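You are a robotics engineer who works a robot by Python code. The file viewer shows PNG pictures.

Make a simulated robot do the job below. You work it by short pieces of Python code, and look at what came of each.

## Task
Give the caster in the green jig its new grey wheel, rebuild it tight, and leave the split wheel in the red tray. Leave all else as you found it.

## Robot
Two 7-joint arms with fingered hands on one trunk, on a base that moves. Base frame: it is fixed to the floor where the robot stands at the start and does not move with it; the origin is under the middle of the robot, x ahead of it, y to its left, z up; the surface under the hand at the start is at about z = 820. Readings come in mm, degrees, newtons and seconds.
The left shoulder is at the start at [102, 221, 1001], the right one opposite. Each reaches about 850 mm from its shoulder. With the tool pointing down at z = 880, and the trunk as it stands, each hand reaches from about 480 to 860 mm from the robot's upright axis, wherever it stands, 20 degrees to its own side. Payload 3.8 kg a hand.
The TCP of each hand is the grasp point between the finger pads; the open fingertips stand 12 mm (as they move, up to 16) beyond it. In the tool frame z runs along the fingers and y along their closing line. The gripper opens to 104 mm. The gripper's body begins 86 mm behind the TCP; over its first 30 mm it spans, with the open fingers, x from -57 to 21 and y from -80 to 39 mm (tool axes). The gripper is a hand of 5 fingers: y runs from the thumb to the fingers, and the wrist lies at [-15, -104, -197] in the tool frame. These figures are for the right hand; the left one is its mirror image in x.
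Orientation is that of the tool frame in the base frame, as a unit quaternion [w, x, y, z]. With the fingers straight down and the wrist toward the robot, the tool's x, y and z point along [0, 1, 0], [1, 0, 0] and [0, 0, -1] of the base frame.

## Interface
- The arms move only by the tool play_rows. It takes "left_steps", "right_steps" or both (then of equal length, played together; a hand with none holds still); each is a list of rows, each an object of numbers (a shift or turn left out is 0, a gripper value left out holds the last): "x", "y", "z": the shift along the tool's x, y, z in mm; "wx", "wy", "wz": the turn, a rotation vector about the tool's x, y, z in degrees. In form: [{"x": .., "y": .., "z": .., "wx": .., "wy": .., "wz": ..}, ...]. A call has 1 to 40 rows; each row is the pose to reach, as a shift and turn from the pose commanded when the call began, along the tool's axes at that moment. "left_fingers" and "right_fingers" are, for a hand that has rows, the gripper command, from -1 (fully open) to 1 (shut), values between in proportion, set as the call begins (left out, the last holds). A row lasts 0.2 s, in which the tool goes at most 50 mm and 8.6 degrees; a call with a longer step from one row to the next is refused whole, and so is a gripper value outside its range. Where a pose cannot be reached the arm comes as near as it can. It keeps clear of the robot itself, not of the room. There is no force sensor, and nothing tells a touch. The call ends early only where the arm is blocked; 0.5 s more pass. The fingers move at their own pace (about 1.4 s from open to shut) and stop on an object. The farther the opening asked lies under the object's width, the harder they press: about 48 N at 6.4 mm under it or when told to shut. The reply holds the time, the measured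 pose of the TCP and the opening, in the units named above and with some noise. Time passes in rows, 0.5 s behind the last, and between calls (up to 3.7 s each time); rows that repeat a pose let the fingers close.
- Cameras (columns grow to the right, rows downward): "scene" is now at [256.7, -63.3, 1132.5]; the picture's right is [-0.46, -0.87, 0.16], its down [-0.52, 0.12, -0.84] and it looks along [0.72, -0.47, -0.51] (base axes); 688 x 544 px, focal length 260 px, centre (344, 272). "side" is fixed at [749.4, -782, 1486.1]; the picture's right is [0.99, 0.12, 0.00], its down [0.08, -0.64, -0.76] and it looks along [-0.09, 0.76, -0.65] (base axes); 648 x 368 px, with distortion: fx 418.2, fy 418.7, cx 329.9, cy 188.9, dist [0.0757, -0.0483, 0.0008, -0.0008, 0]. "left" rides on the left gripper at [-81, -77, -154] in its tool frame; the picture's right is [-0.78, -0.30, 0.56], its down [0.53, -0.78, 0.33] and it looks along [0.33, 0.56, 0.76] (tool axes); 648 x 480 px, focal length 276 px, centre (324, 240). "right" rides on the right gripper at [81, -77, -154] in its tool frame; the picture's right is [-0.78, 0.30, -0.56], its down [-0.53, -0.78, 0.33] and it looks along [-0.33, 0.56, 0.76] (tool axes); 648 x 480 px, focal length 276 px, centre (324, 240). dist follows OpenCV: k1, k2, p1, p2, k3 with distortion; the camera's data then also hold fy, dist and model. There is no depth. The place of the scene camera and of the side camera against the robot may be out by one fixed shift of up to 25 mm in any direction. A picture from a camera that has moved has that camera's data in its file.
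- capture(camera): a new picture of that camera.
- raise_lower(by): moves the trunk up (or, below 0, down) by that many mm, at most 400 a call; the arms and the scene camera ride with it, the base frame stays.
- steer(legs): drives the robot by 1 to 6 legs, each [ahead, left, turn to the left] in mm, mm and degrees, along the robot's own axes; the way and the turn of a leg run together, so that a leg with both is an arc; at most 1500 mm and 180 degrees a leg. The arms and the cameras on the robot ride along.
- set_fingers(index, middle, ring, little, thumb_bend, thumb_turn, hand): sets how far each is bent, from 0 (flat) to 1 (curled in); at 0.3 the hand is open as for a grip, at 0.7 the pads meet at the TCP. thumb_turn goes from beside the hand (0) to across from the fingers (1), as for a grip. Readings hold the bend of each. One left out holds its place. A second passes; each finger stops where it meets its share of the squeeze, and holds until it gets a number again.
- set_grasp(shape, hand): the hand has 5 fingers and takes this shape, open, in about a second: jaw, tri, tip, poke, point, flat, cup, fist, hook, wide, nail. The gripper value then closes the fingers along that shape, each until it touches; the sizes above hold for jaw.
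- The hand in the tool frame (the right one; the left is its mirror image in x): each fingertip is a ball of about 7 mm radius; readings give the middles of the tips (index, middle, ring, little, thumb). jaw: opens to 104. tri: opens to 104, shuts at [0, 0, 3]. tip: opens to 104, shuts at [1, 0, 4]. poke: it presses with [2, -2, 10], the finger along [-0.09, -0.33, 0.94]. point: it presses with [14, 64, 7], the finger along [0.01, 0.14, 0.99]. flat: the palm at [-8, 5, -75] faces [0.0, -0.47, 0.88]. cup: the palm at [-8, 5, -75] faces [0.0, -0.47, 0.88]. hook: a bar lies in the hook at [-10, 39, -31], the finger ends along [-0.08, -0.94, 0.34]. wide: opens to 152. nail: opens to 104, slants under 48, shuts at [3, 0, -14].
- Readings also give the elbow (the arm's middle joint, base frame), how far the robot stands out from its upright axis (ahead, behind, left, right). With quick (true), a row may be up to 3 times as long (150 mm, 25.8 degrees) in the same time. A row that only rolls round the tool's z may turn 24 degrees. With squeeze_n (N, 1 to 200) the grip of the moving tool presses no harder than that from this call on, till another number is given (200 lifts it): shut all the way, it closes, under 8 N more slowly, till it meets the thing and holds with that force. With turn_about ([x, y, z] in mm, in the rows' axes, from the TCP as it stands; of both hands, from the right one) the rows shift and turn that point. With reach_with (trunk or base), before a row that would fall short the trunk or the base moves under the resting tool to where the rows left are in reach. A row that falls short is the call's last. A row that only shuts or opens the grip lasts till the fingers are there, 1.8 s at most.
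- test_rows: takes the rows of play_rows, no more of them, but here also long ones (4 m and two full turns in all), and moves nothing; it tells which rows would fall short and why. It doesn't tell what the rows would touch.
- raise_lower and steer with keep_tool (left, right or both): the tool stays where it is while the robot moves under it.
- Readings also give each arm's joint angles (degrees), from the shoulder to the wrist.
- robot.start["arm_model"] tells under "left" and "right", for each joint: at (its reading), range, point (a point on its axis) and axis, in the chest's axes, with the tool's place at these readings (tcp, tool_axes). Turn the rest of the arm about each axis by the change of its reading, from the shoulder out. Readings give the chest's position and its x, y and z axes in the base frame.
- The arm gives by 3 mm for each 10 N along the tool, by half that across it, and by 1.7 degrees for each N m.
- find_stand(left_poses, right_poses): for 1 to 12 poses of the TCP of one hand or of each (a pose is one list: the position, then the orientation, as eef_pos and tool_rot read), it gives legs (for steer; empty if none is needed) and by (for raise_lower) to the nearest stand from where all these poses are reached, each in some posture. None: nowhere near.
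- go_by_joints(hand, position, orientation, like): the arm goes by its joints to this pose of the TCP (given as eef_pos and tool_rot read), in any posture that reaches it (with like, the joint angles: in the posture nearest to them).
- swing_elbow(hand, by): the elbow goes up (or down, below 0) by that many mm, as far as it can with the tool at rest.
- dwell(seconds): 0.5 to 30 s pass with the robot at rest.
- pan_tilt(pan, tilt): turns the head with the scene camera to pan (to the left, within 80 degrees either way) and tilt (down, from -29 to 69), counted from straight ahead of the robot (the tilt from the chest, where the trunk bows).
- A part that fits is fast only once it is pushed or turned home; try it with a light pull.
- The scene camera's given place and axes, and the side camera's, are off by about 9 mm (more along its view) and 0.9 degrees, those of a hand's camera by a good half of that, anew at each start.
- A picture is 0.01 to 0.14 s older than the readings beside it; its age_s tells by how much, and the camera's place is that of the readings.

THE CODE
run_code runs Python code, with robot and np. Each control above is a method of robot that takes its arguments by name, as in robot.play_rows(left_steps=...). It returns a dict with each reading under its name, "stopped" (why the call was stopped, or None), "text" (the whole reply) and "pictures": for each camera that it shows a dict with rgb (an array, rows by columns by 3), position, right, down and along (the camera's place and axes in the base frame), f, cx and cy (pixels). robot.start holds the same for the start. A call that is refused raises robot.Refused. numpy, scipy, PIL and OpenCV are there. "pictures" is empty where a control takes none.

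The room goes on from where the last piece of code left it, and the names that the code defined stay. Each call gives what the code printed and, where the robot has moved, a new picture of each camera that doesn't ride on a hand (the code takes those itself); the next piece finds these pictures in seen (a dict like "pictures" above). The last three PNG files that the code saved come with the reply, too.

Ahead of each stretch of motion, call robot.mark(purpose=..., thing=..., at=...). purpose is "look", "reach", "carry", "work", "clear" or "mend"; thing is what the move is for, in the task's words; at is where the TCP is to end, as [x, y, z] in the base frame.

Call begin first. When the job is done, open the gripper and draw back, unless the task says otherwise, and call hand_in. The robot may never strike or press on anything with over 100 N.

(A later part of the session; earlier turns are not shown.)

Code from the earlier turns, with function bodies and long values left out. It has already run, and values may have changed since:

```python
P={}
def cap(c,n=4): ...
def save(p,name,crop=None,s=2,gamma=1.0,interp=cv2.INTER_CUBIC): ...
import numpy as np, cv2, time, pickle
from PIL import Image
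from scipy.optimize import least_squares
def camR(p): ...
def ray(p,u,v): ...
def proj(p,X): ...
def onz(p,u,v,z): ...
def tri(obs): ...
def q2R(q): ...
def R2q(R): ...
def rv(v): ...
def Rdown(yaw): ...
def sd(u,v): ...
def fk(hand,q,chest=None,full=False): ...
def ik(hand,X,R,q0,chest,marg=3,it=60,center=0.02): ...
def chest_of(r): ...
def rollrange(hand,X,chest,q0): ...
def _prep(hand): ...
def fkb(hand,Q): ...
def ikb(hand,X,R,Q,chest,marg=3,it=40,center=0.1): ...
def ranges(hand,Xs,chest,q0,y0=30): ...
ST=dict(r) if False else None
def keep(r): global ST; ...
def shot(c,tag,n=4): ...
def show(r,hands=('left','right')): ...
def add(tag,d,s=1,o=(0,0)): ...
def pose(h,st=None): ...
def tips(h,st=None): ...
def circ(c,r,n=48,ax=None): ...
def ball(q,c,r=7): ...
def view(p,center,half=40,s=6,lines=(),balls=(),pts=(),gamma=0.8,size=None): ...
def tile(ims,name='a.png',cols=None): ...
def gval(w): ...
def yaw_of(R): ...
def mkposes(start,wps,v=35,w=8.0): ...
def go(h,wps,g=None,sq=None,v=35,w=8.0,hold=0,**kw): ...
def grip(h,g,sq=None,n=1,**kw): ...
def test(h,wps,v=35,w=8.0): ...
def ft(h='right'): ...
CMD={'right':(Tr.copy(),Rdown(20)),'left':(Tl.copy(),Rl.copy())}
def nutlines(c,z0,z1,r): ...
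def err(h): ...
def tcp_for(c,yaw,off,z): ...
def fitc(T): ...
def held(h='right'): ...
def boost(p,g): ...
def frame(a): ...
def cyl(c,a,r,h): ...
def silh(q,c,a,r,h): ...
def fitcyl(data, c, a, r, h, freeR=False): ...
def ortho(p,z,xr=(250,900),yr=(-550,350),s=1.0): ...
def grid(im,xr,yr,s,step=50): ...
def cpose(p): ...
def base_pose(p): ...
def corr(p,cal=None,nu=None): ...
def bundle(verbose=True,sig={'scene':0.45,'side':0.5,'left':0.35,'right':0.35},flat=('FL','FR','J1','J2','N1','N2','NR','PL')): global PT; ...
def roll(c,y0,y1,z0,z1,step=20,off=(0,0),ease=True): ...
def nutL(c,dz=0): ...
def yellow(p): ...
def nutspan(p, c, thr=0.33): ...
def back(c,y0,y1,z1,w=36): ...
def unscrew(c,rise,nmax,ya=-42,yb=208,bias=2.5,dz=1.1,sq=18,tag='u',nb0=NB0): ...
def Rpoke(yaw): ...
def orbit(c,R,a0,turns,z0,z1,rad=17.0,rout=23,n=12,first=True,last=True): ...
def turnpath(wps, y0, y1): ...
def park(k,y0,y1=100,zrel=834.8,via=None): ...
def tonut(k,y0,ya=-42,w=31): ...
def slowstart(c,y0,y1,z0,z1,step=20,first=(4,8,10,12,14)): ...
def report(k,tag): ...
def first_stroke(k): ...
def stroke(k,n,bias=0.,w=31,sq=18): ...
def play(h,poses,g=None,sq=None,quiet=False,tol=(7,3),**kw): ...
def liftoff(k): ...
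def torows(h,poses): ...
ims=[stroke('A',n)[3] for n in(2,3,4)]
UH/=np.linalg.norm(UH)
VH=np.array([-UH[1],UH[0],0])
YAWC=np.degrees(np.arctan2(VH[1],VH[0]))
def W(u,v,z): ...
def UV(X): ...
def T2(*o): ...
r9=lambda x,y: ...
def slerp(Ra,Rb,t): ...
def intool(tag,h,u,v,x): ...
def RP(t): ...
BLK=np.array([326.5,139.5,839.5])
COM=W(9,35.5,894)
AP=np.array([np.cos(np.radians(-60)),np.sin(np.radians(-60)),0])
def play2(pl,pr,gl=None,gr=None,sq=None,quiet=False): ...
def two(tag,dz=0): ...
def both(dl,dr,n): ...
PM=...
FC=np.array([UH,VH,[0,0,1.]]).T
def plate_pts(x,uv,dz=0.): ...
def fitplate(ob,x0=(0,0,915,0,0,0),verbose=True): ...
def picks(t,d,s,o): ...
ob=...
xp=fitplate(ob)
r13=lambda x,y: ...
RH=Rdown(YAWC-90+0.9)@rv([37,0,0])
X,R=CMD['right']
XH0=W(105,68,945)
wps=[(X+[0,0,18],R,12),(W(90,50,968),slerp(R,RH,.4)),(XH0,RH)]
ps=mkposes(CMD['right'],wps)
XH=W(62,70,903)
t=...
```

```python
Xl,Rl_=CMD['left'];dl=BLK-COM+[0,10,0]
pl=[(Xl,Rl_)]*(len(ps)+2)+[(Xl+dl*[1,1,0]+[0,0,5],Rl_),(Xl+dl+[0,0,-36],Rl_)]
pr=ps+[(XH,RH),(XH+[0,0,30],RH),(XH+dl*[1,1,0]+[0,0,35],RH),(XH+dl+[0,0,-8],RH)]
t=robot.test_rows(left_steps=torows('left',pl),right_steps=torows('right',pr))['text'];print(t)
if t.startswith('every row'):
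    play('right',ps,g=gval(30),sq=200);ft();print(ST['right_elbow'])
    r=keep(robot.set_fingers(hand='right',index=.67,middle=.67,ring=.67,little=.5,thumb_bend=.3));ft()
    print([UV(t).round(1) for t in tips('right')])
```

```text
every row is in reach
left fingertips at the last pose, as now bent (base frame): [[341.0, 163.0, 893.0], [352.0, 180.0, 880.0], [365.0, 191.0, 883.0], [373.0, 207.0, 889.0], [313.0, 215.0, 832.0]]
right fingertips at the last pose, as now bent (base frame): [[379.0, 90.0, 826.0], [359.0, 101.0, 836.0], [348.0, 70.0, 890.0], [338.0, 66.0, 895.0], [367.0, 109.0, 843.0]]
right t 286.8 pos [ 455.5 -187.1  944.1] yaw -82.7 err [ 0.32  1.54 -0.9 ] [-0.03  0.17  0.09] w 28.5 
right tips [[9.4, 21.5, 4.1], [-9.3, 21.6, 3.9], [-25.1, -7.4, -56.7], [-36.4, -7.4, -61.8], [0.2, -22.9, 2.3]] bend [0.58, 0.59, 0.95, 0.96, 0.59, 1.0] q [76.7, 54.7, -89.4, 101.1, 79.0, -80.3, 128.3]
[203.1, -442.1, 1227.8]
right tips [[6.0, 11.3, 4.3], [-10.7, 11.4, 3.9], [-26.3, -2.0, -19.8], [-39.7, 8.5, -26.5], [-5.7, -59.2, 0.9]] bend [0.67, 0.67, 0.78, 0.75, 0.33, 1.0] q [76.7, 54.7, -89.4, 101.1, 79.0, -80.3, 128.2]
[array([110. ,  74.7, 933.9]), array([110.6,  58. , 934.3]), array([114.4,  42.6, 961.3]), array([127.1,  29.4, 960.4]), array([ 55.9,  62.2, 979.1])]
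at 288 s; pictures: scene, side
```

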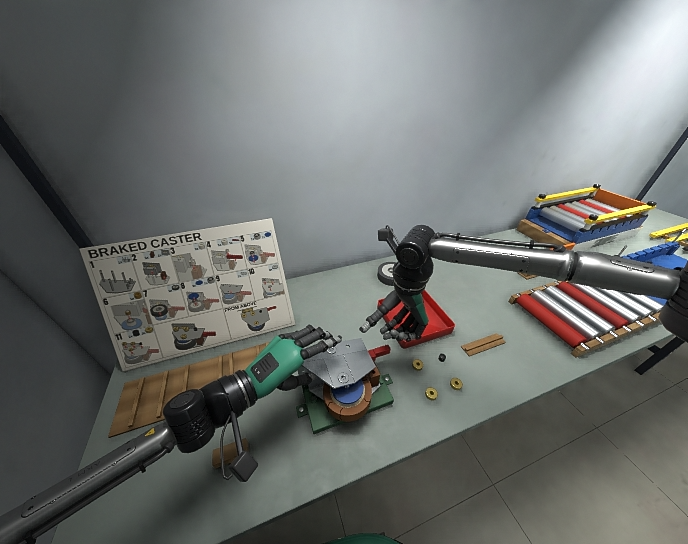

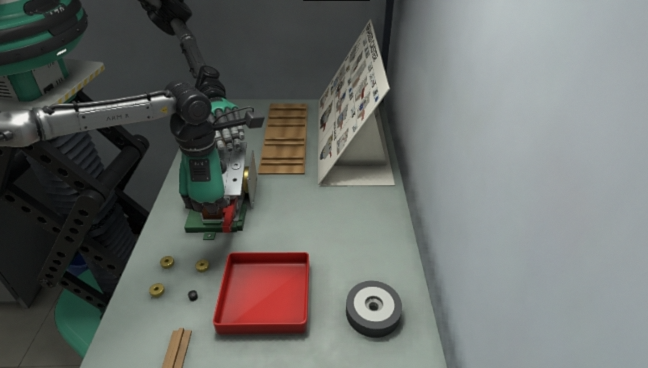

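```python
TI=np.array([6,11.3,4.3])
XH1=W(86,77.5,900)-RH@TI
go('right',[(XH1+[0,0,10],RH,12),(XH1,RH,5)]);ft()
print([UV(t).round(1) for t in tips('right')])
shot('right','R44',6);shot('left','L44',6);P['L44']['st']=None
PO=lambda x,dz=0:plate_pts(x,[PM[k] for k in['FL','FR','NR','N1','N2','PL','FL']],dz)
tile([view(P['R44'],(290,330),(190,150),2.4,lines=[PO(xp)],balls=tips('right'),gamma=.7),view(P['L44'],(370,255),(90,90),4,lines=[PO(xp)],balls=tips('right'),gamma=.6)],'a.png')
```

```text
right t 289.5 pos [ 455.2 -163.1  910.3] yaw -82.7 err [ 0.3  -0.03  0.07] [-0.29  0.15  0.09] w 55.6 
right tips [[6.0, 11.3, 4.3], [-10.7, 11.4, 3.9], [-27.3, 12.4, 0.6], [-43.3, 35.2, -12.2], [-5.7, -59.2, 0.9]] bend [0.67, 0.67, 0.66, 0.5, 0.3, 1.0] q [73.4, 49.7, -90.6, 98.3, 75.8, -77.5, 131.0]
[array([ 86.1,  77.8, 900.1]), array([ 86.7,  61.1, 900.4]), array([ 89.8,  44.5, 902.5]), array([116. ,  29. , 899.2]), array([ 31.9,  65.3, 945. ])]
at 289 s; pictures: scene, side, a.png
```

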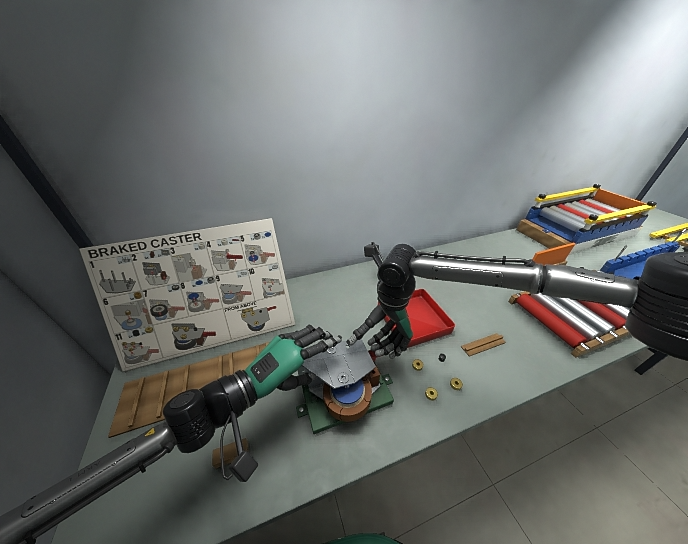

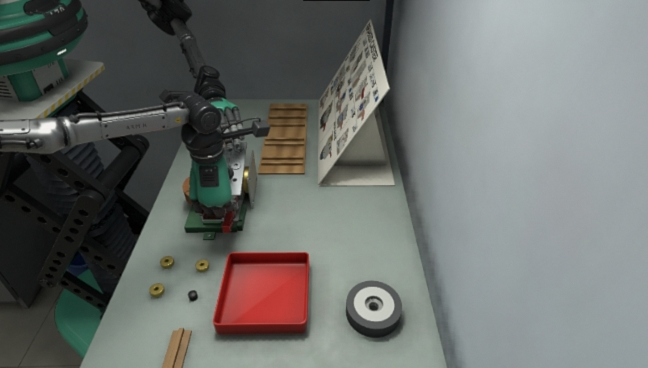

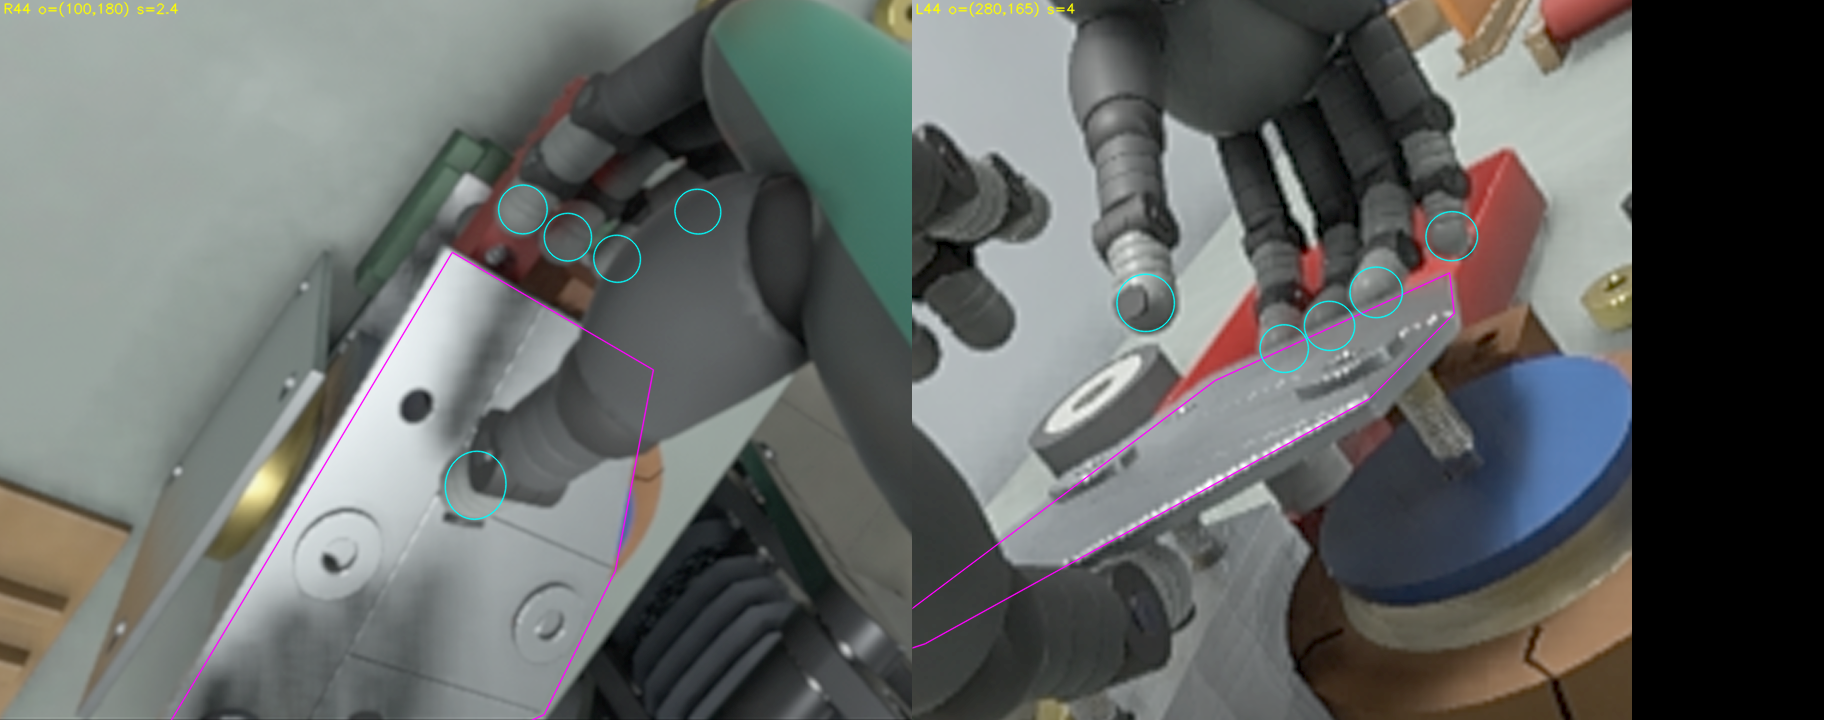

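```python
r=keep(robot.set_fingers(hand='right',thumb_bend=.45));ft()
RH2=rv(3.5*UH)@RH;TM=np.array([-10.7,11.4,3.9])
def XHf(u,v,z): return W(u,v,z)-RH2@TM
go('right',[(XHf(78,61,894.8),RH2,4),(XHf(55.5,61,894.8),RH2,4)],w=2);ft()
print([UV(t).round(1) for t in tips('right')])
shot('right','R45',6);shot('left','L45',6);P['L45']['st']=None
tile([view(P['R45'],(290,330),(190,150),2.4,lines=[PO(xp)],balls=tips('right'),gamma=.7),view(P['L45'],(370,255),(90,90),4,lines=[PO(xp)],balls=tips('right'),gamma=.6)],'a.png')
```

```text
right tips [[6.0, 11.3, 4.3], [-10.7, 11.4, 3.9], [-27.3, 12.4, 0.6], [-42.7, 36.2, -12.4], [-2.4, -39.9, 2.8]] bend [0.67, 0.67, 0.66, 0.5, 0.5, 1.0] q [73.4, 49.7, -90.6, 98.3, 75.8, -77.5, 131.0]
right t 292.7 pos [ 450.6 -133.6  905.1] yaw -80.7 err [ 0.59 -1.23 -0.3 ] [0.21 0.2  0.02] w 36.9 
right tips [[6.0, 11.3, 4.3], [-10.7, 11.4, 3.9], [-27.3, 12.4, 0.6], [-42.7, 36.2, -12.4], [-2.4, -39.9, 2.8]] bend [0.66, 0.67, 0.66, 0.5, 0.5, 1.0] q [73.2, 47.9, -92.3, 101.3, 71.9, -74.6, 137.0]
[array([ 56.2,  78.1, 895.2]), array([ 56.8,  61.4, 894.5]), array([ 59.8,  44.7, 895.6]), array([ 86.9,  30. , 890.6]), array([ 16.5,  67.2, 926.8])]
at 293 s; pictures: scene, side, a.png
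```

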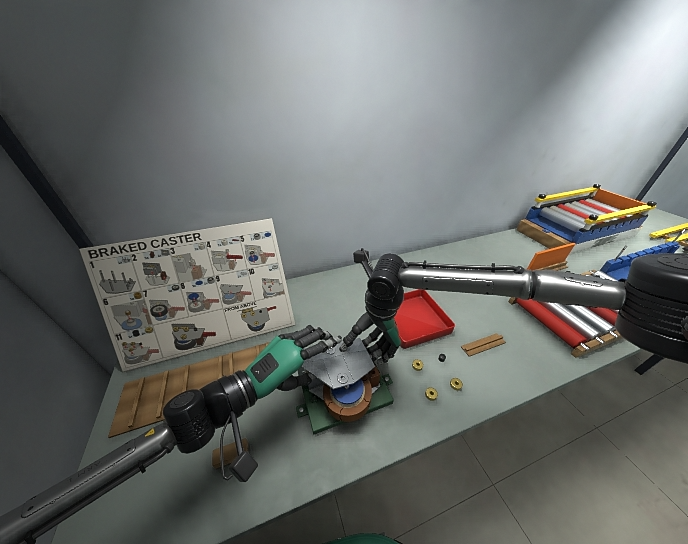

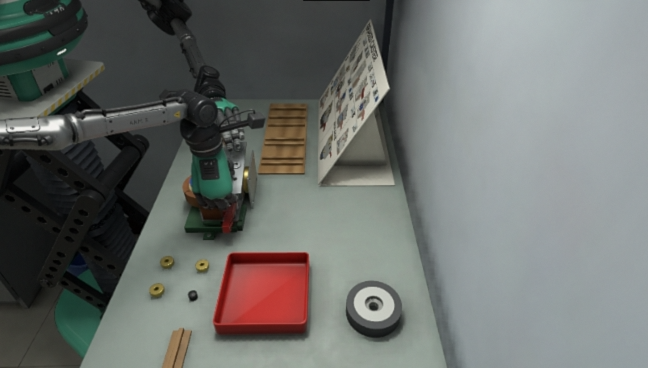

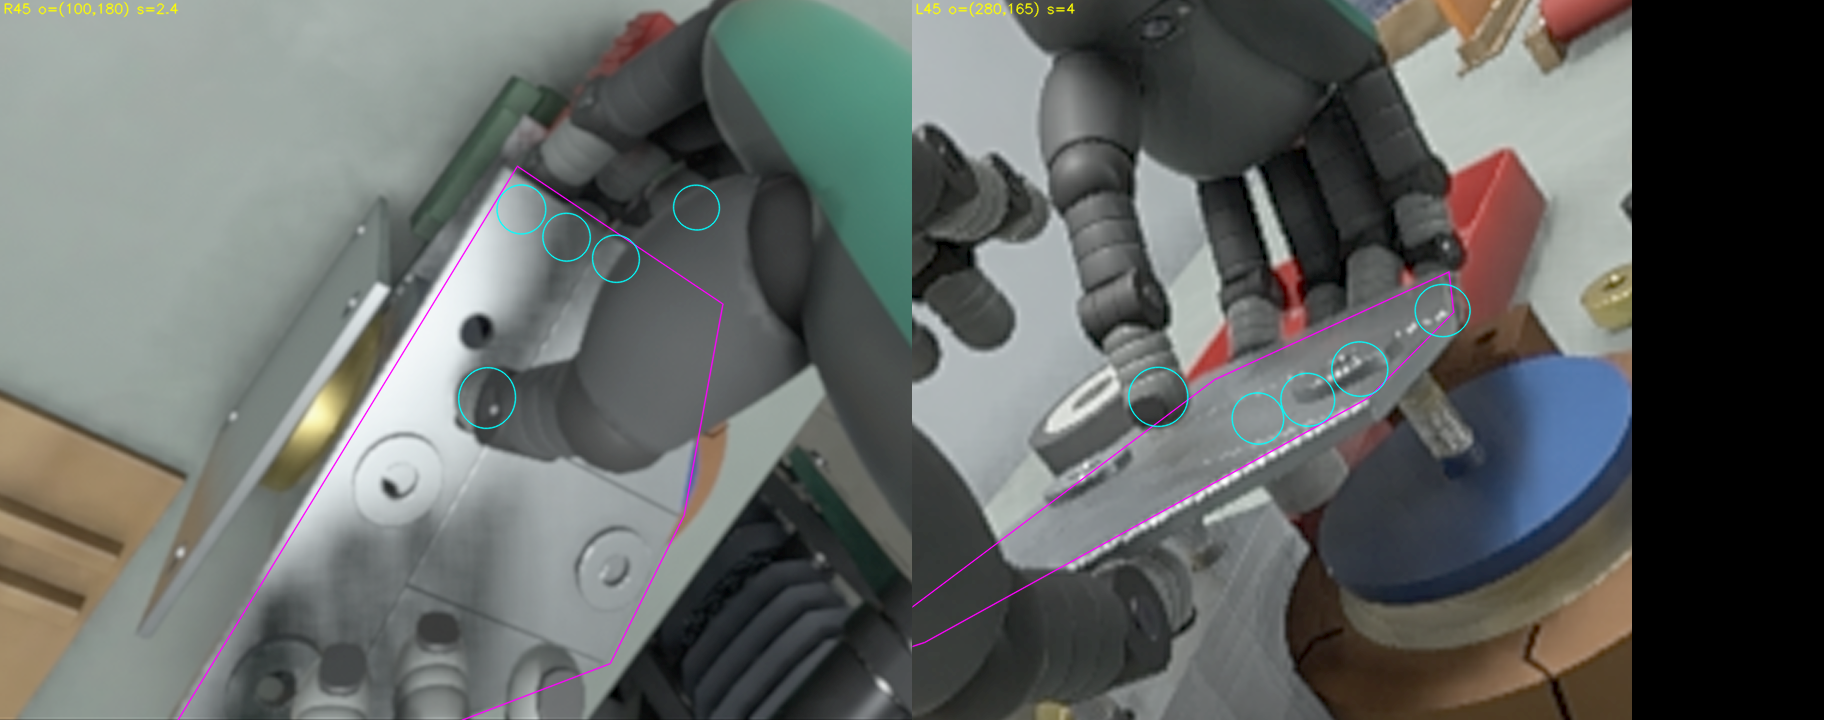

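```python
r=keep(robot.set_fingers(hand='right',little=.57))
Xl,Rl_=CMD['left'];Xr,Rr_=CMD['right']
n=9
play2([(Xl+AP*5*max(0,(k-3))/(n-3),Rl_) for k in range(1,n+1)],[(Xr+np.array([0,0,28.])*k/n,Rr_) for k in range(1,n+1)]);ft();ft('left')
print([UV(t).round(1) for t in tips('right')],UV(tips('left')[4]))
shot('right','R46',6);shot('left','L46',6);shot('side','SD46',6);shot('scene','S46',6)
xq=np.array([-10,9.4,934,0,0,0.9])
def three(tag,x):
    tile([view(P['R'+tag],(270,330),(170,150),3,lines=[PO(x)],gamma=.7),view(P['L'+tag],(370,240),(75,100),4.5,lines=[PO(x)],gamma=.6)],'a.png')
three('46',xq)
```

```text
left t 296.6 [409.4 -45.7 938.9] err [-0.17  1.54 -1.72] [ 0.11  0.36 -0.14] w 70.5
right t 296.6 [ 450.8 -131.4  933.1] err [ 0.79  0.97 -0.3 ] [ 0.11  0.12 -0.12] w 36.1
right tips [[5.2, 9.7, 3.2], [-10.7, 11.4, 3.9], [-29.6, 10.3, -1.4], [-43.4, 27.9, -11.7], [-2.4, -39.9, 2.8]] bend [0.68, 0.67, 0.7, 0.56, 0.5, 1.0] q [75.2, 49.0, -90.3, 103.6, 73.8, -77.8, 137.1]
left tips [[-6.5, 61.6, 1.4], [11.0, 46.2, 3.9], [27.9, 47.0, -0.4], [43.0, 42.6, -11.9], [-4.6, -23.5, 3.1]] bend [0.28, 0.4, 0.4, 0.44, 0.49, 0.98] q [28.0, 44.7, -65.0, 109.1, -24.6, 2.0, 66.9]
[array([ 53.5,  77.7, 925. ]), array([ 54.6,  61.9, 922.5]), array([ 57.2,  42.8, 926.3]), array([ 77.6,  29.4, 923.1]), array([ 14.3,  67.8, 954.7])] [-54.81  33.53 920.18]
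at 297 s; pictures: scene, side
```

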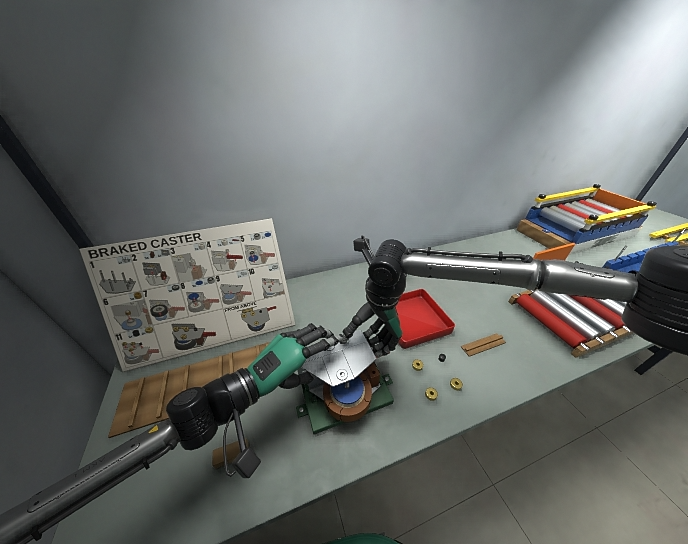

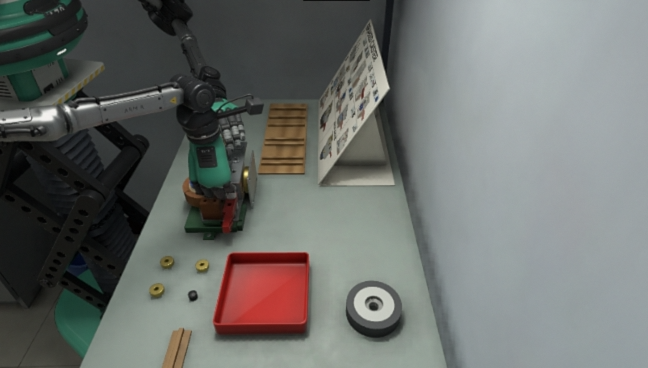

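```python
import inspect
import os
print(PM); print('xq' in globals() and xq)
Image.fromarray(np.vstack([P['R46']['rgb'],P['L46']['rgb']])).resize((1296,1920),Image.BICUBIC).save('a.png')
tile([view(P['SD46'],W(0,30,920),(70,50),7),view(P['S46'],W(0,30,920),(140,100),3.5)],'b.png',1)
```

```text
{'FL': (-71.6, 79.3), 'FR': (79.8, 79.3), 'NR': (79.9, 2.4), 'N1': (21.9, -19.3), 'N2': (-21.9, -19.3), 'PL': (-71.5, 45.7), 'J1': (-21.9, 45.5), 'J2': (21.9, 45.5), 'J3': (79.85, 45.5), 'hD': (40, 64.1), 'hA': (-55.9, 64.1), 'hB': (-6, 64.1), 'hC': (0, 0)}
[-10.    9.4 934.    0.    0.    0.9]
at 297 s; pictures: a.png, b.png
```

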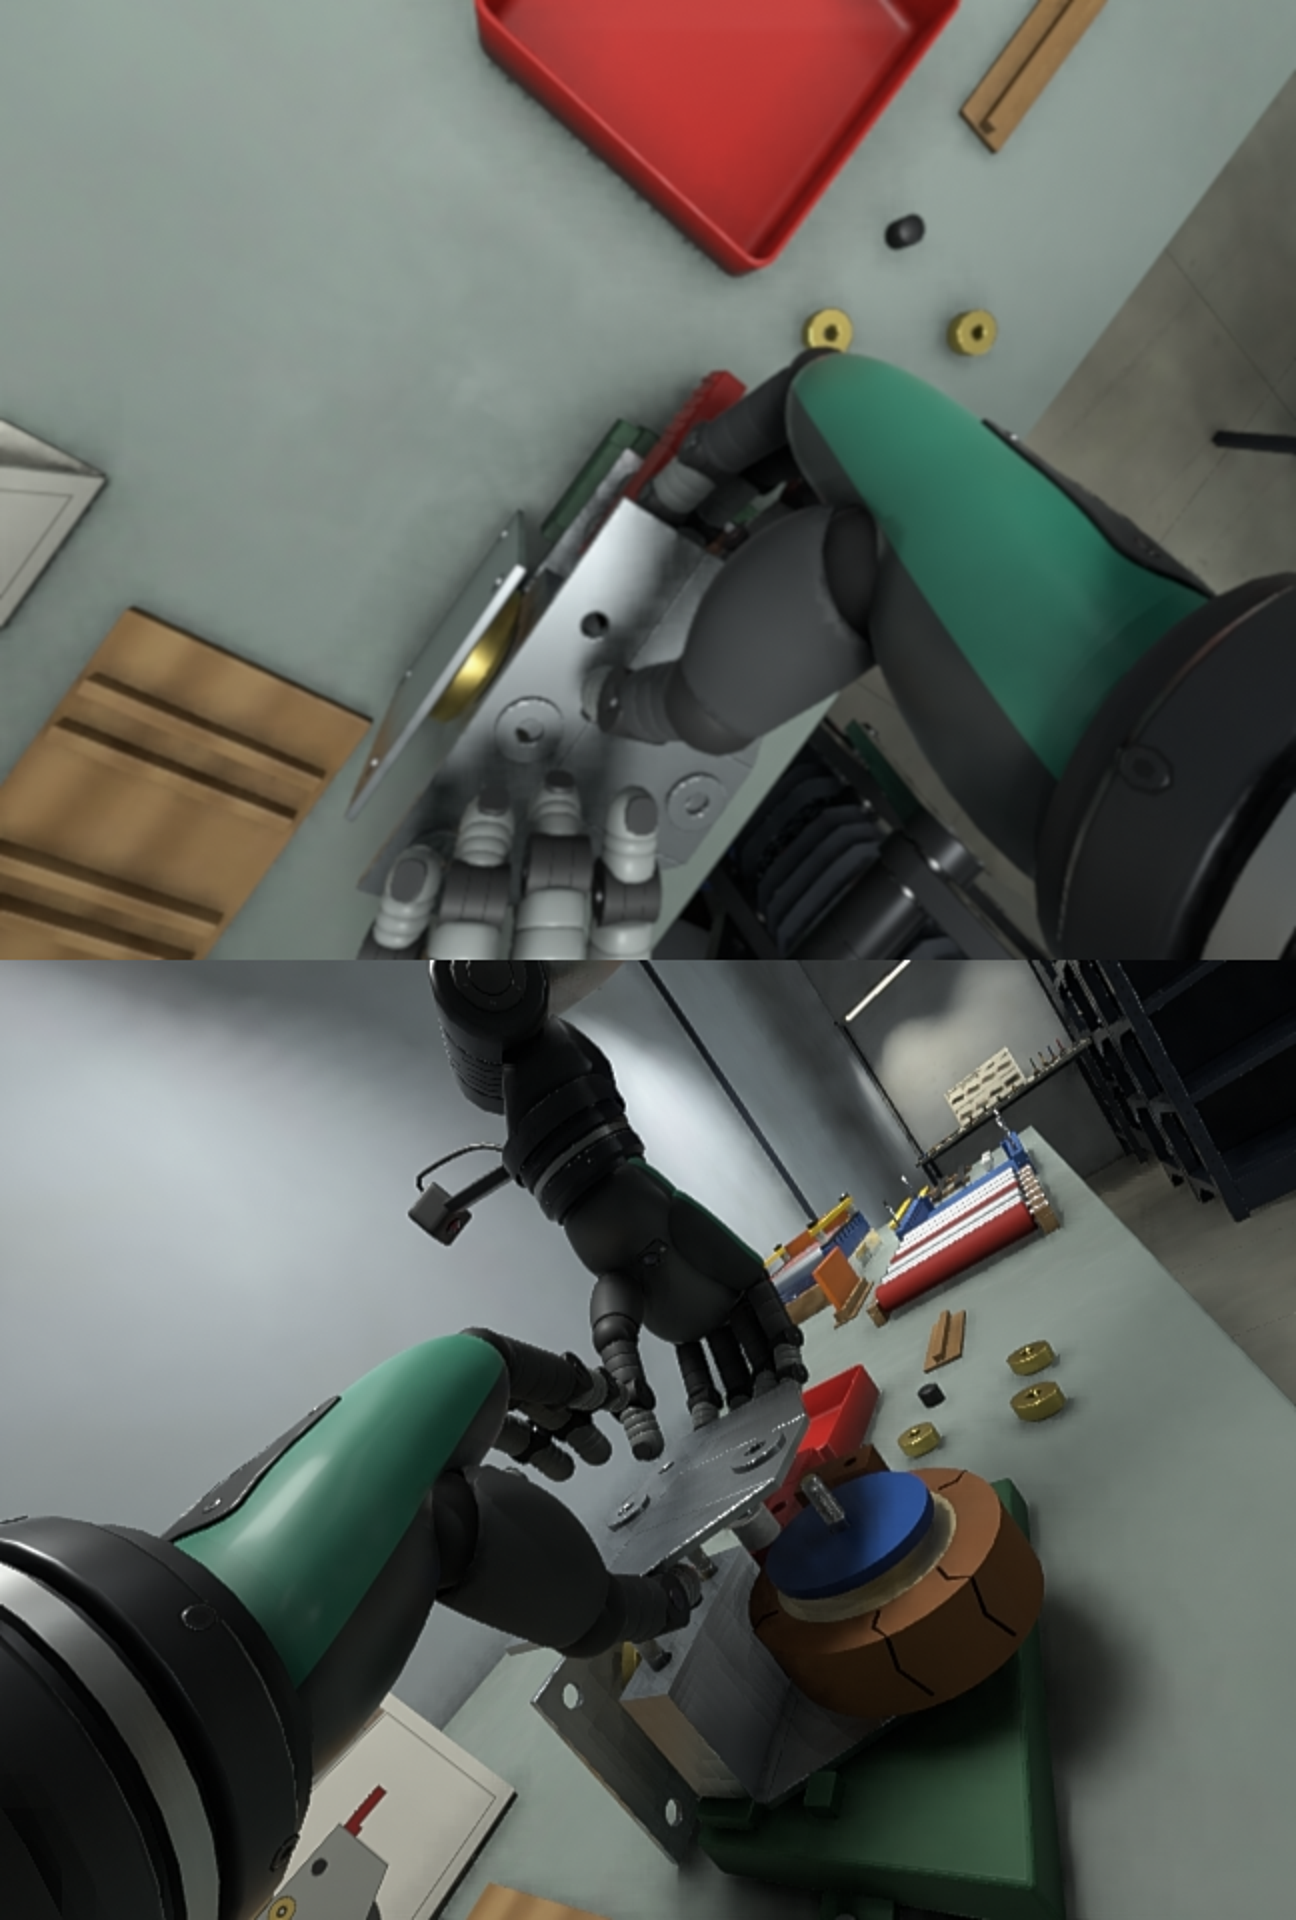

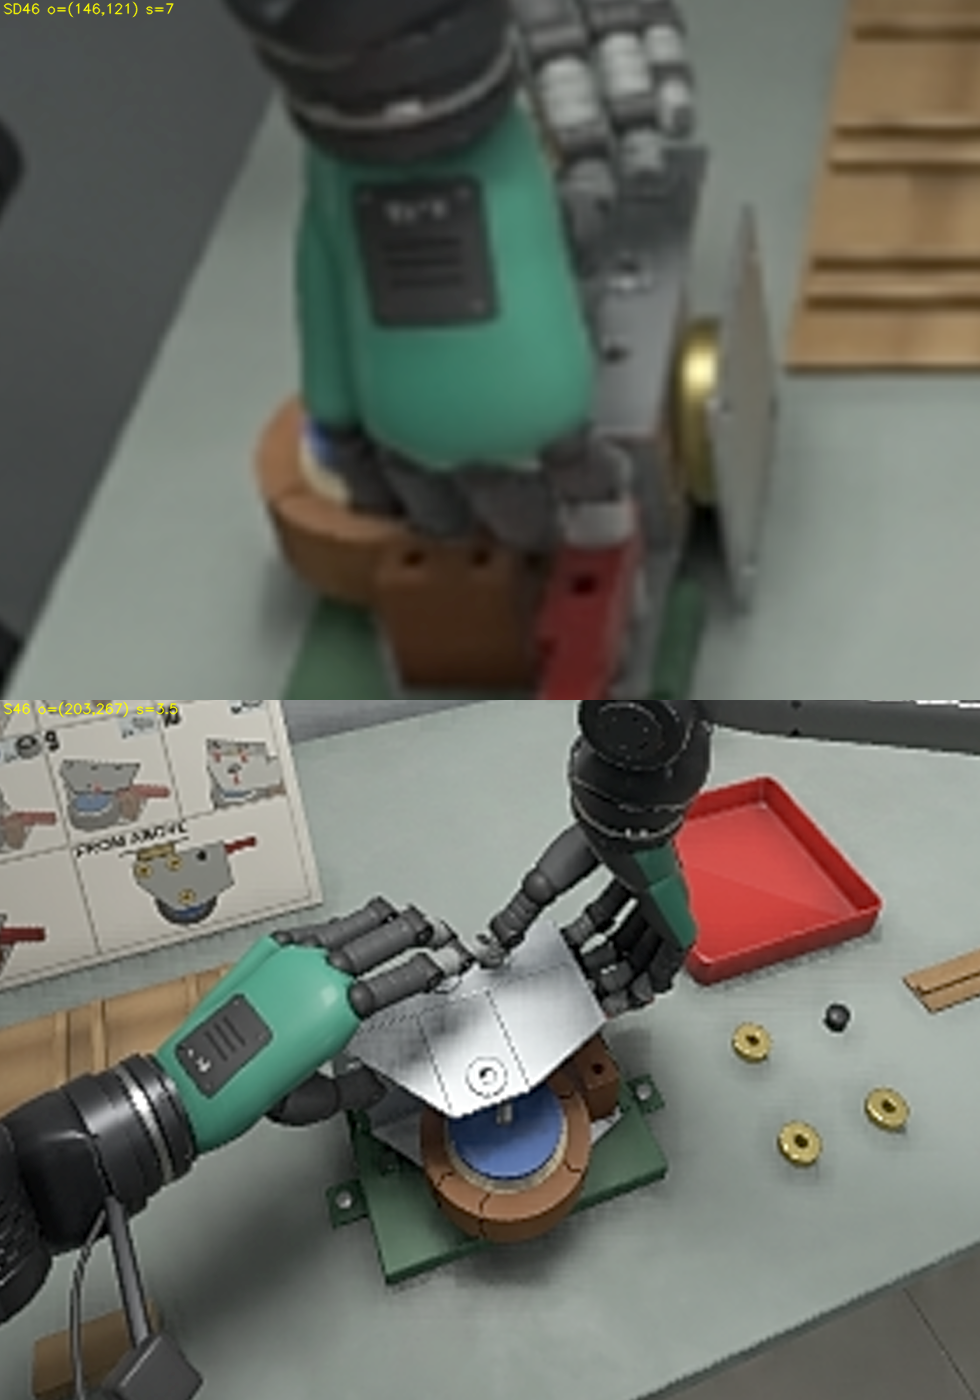

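```python
three('46',xq)
tile([view(P['S46'],W(0,40,930),(60,45),9,lines=[PO(xq)],balls=list(tips('left'))+list(tips('right')))],'b.png')
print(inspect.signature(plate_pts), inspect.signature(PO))
for h in ('left','right'):
    print(h,[ (np.round(UV(t),1)) for t in tips(h)])
```

```text
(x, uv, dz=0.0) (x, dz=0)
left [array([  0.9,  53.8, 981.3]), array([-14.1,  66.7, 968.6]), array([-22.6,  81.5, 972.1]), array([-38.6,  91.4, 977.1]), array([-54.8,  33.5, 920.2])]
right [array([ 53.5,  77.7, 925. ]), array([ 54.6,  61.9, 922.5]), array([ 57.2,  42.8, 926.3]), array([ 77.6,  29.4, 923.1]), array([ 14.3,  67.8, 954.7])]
at 297 s; pictures: b.png
```

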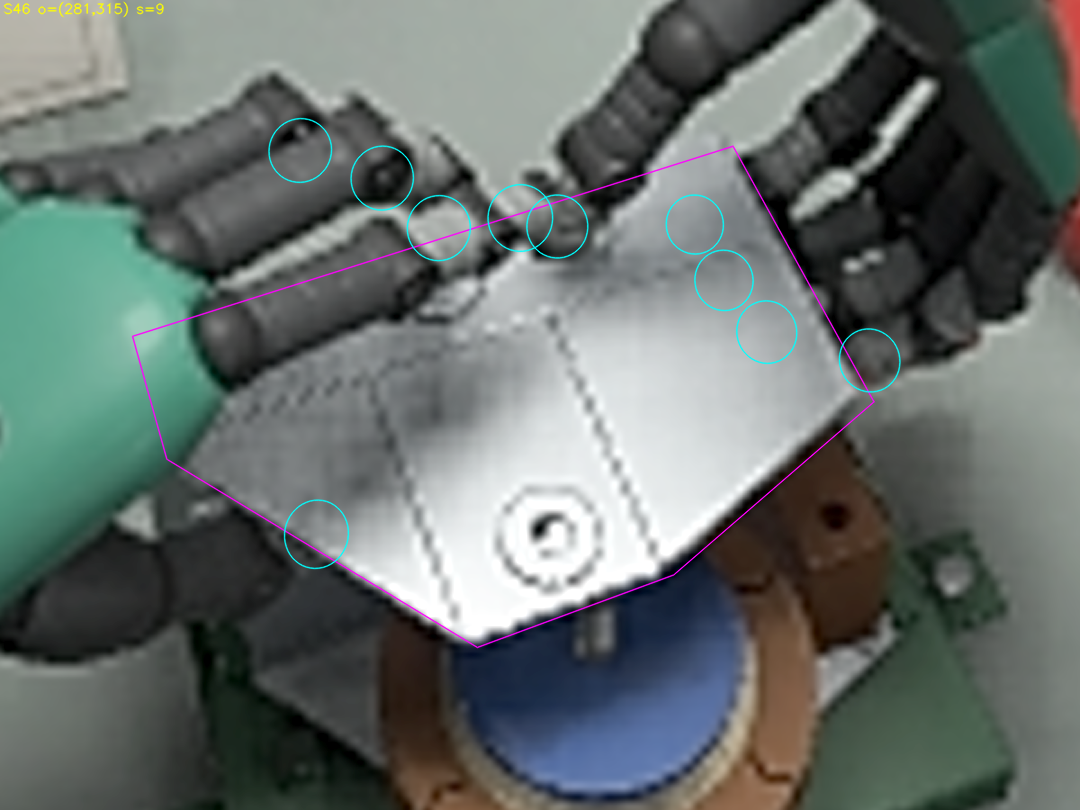

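```python
def three(tag,x):
    tile([view(P['R'+tag],(270,330),(130,130),3.6,lines=[PO(x)],gamma=.7),view(P['L'+tag],(360,250),(78,78),6,lines=[PO(x)],gamma=.6)],'a.png')
three('46',xq)
```

```text
at 297 s; pictures: a.png
```

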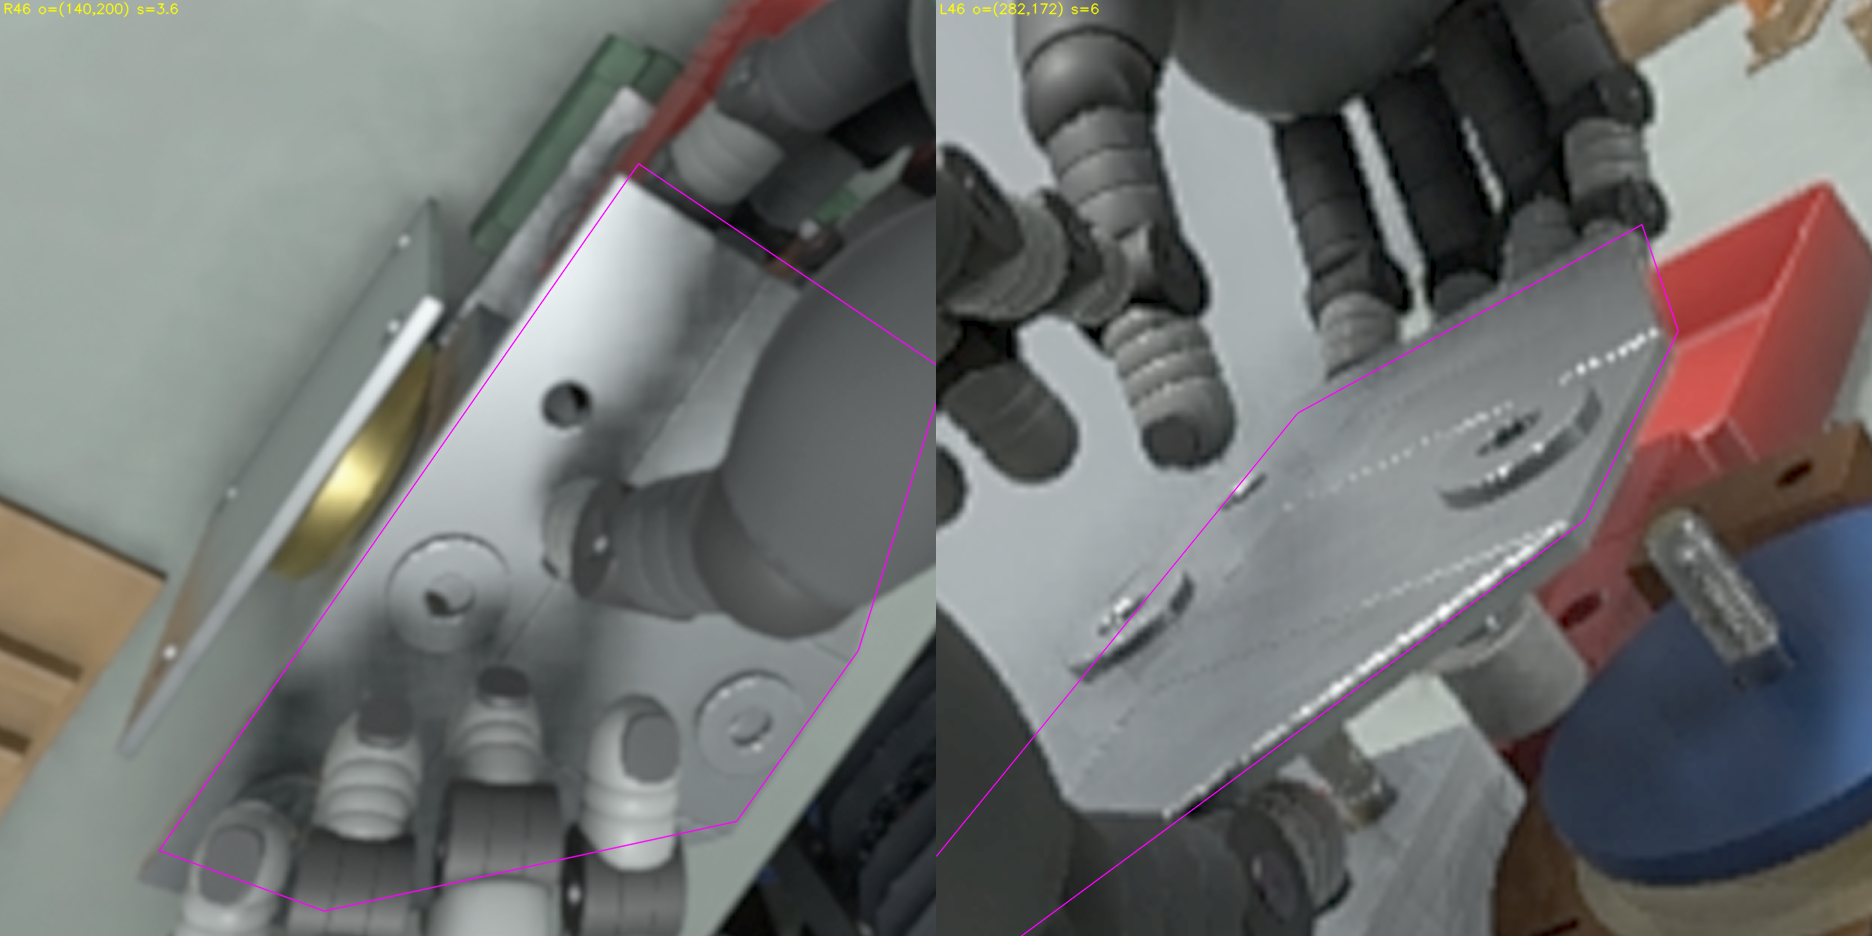

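```python
ob=picks('R46',{'FR':(620,174),'hD':(567,403),'FL':(139,877)},3.6,(140,200))+picks('L46',{'N1':(1662-936,332),'N2':(1565-936,522),'hD':(1243-936,492)},6,(282,172))+picks('S46',{'N2':(472,640),'N1':(660,570),'NR':(857,395),'FR':(725,145),'J2':(550,315),'J1':(370,380)},9,(281,315))
x46=fitplate(ob,xq)
three('46',x46)
print(np.round([UV(p) for p in plate_pts(x46,[PM[k] for k in ('FL','FR','NR','N1','N2','PL')])],1))
print(UV(plate_pts(x46,COM)[0]) if len(COM)==2 else COM)
```

```text
plate [-12.11  10.67 935.75   1.02   0.01   1.51] res [0.8 0.4 0.9 0.7 0.2 0.3 0.3 0.2 0.3 0.6 0.3 0.1]
[[-85.8  88.  937.2]
 [ 65.6  92.  937.2]
 [ 67.7  15.2 935.8]
 [ 10.3  -8.  935.4]
 [-33.5  -9.2 935.4]
 [-84.8  54.5 936.6]]
[409.22 -98.31 894.  ]
at 297 s; pictures: a.png
```

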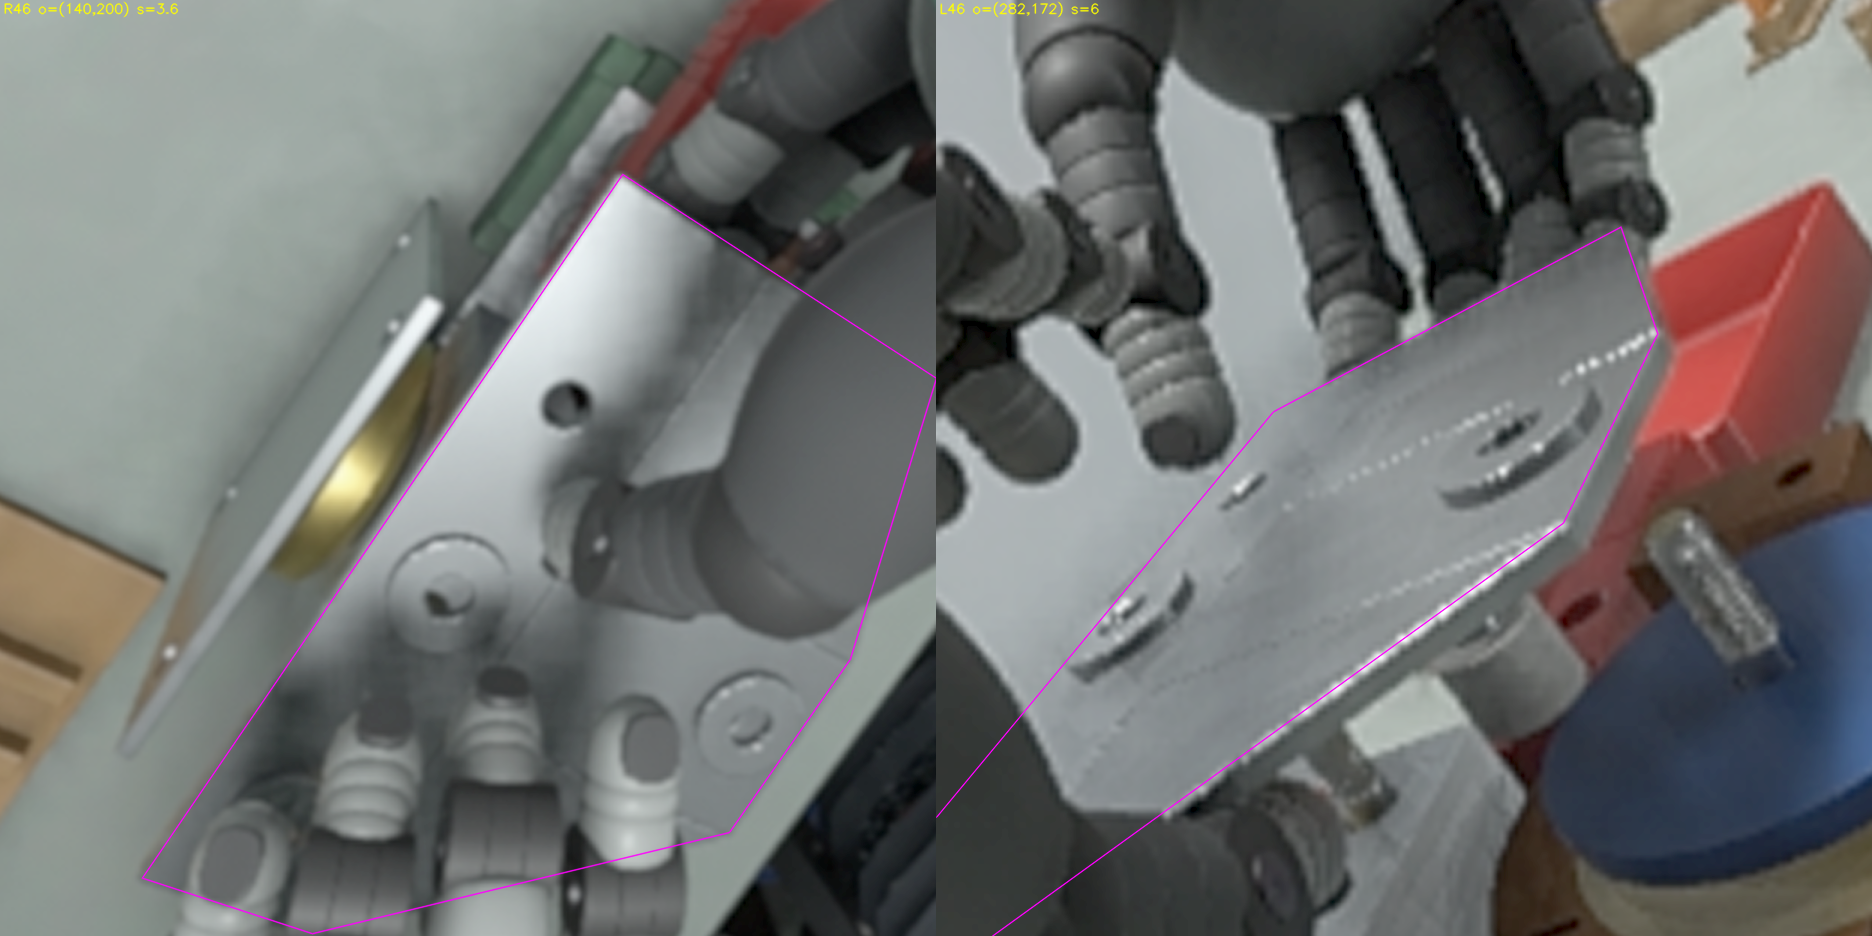

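```python
com=plate_pts(x46,(9,35.5))[0];print('com',com,'BLK',BLK)
def smooth(pts,n):
    # min-jerk timing along a rounded polyline (Bezier/B-spline)
    from scipy.interpolate import BSpline
    pts=np.array(pts,float);k=min(2,len(pts)-1);t=np.r_[[0]*k,np.linspace(0,1,len(pts)-k+1),[1]*k]
    c=BSpline(t,pts,k)(np.linspace(0,1,600));s=np.r_[0,np.cumsum(np.linalg.norm(np.diff(c,axis=0),axis=1))]
    tau=np.arange(1,n+1)/n;ss=(tau-np.sin(2*np.pi*tau)/(2*np.pi)*0.85)*s[-1]
    return np.array([np.interp(ss,s,c[:,i]) for i in range(3)]).T
D=np.array([BLK[0],145,0])-np.array([com[0],com[1],0])
offs=smooth([[0,0,0],[0,0,24],[D[0]*.15,D[1]*.15,24],[D[0]*.8,D[1]*.8,24],[D[0],D[1],10],[D[0],D[1],-60]],36)
print(D,np.round(offs[::3],1), np.linalg.norm(np.diff(offs,axis=0),axis=1).max())
pl=[(CMD['left'][0]+o,CMD['left'][1]) for o in offs];pr=[(CMD['right'][0]+o,CMD['right'][1]) for o in offs]
r=robot.test_rows(left_steps=torows('left',pl),right_steps=torows('right',pr));print(r['text'][:800])
print([k for k in P if P[k]['cam']=='scene'])
u_=W(1,0,0)-W(0,0,0);v_=W(0,1,0)-W(0,0,0)
bl=np.array([[BLK[0],BLK[1],839.5]])+np.array([a*30*u_+b*12*v_ for a,b in((1,1),(1,-1),(-1,-1),(-1,1),(1,1))])
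ims=[view(P[t],bl.mean(0),(45,35),7,lines=[bl]) for t in [k for k in P if P[k]['cam']=='scene'][2:4]+['SD46']]
tile(ims,'a.png',3)
```

```text
com [418.13 -83.83 936.38] BLK [326.5 139.5 839.5]
[-91.63 228.83   0.  ] [[ -0.    0.    1.4]
 [ -0.2   0.5   7.8]
 [ -2.4   6.1  20.1]
 [-11.4  28.5  24. ]
 [-25.   62.4  24. ]
 [-41.9 104.7  24. ]
 [-60.4 150.7  23.3]
 [-78.  194.7  19.5]
 [-89.  222.2  -2.9]
 [-91.1 227.6 -31.2]
 [-91.6 228.7 -48.6]
 [-91.6 228.8 -57. ]] 16.59831435673151
every row is in reach
left fingertips at the last pose, as now bent (base frame): [[335.0, 140.0, 924.0], [345.0, 157.0, 910.0], [358.0, 167.0, 913.0], [366.0, 184.0, 920.0], [307.0, 192.0, 862.0]]
right fingertips at the last pose, as now bent (base frame): [[365.0, 91.0, 865.0], [349.0, 89.0, 863.0], [331.0, 84.0, 868.0], [320.0, 61.0, 864.0], [349.0, 129.0, 895.0]]
Traceback (most recent call last):
  File "code96", line 14, in <module>
    print([k for k in P if P[k]['cam']=='scene'])
                           ~~~~^^^^^^^
KeyError: 'cam'
at 297 s; pictures: scene, side
```

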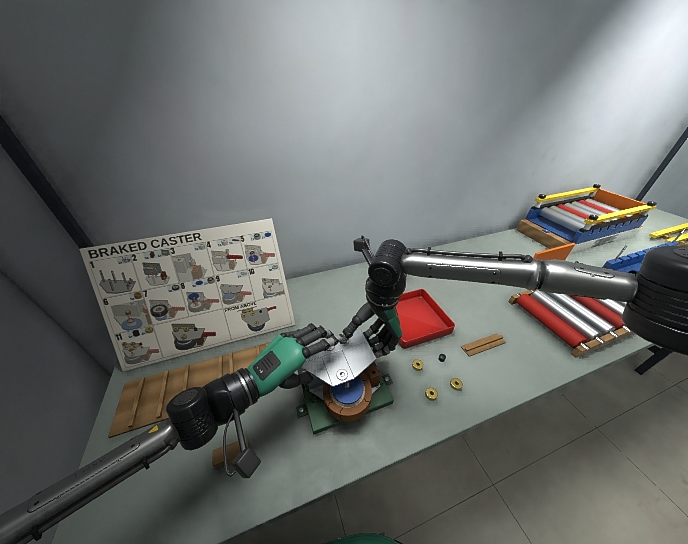

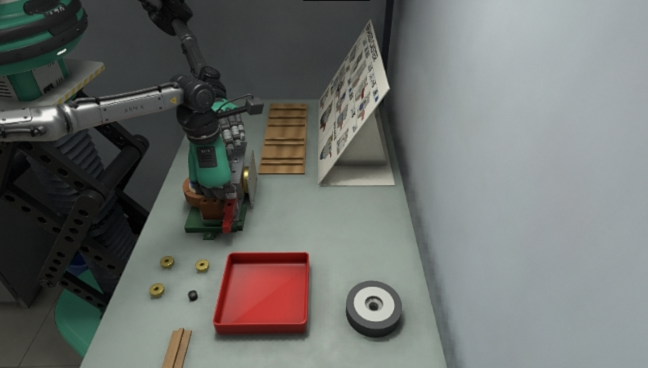

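```python
sc=[k for k in P if P[k].get('cam')=='scene'];print(sc)
u_=W(1,0,0)-W(0,0,0);v_=W(0,1,0)-W(0,0,0)
bl=np.array([[BLK[0],BLK[1],839.5]])+np.array([a*30*u_+b*12*v_ for a,b in((1,1),(1,-1),(-1,-1),(-1,1),(1,1))])
ims=[view(P[t],bl.mean(0),(40,32),7,lines=[bl]) for t in sc[:5]+['S46']]
tile(ims,'a.png',3)
print({k:ST[k] for k in ST if 'elbow' in k or 'chest' in k})
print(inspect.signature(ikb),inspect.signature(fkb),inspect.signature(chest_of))
```

```text
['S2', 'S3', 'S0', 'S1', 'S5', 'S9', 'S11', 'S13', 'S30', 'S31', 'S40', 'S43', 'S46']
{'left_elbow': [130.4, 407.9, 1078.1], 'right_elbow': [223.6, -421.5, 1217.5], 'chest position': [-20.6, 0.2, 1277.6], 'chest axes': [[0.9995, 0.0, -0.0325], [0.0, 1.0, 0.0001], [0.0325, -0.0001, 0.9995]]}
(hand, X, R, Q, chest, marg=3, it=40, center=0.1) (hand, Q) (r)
at 297 s; pictures: a.png
```

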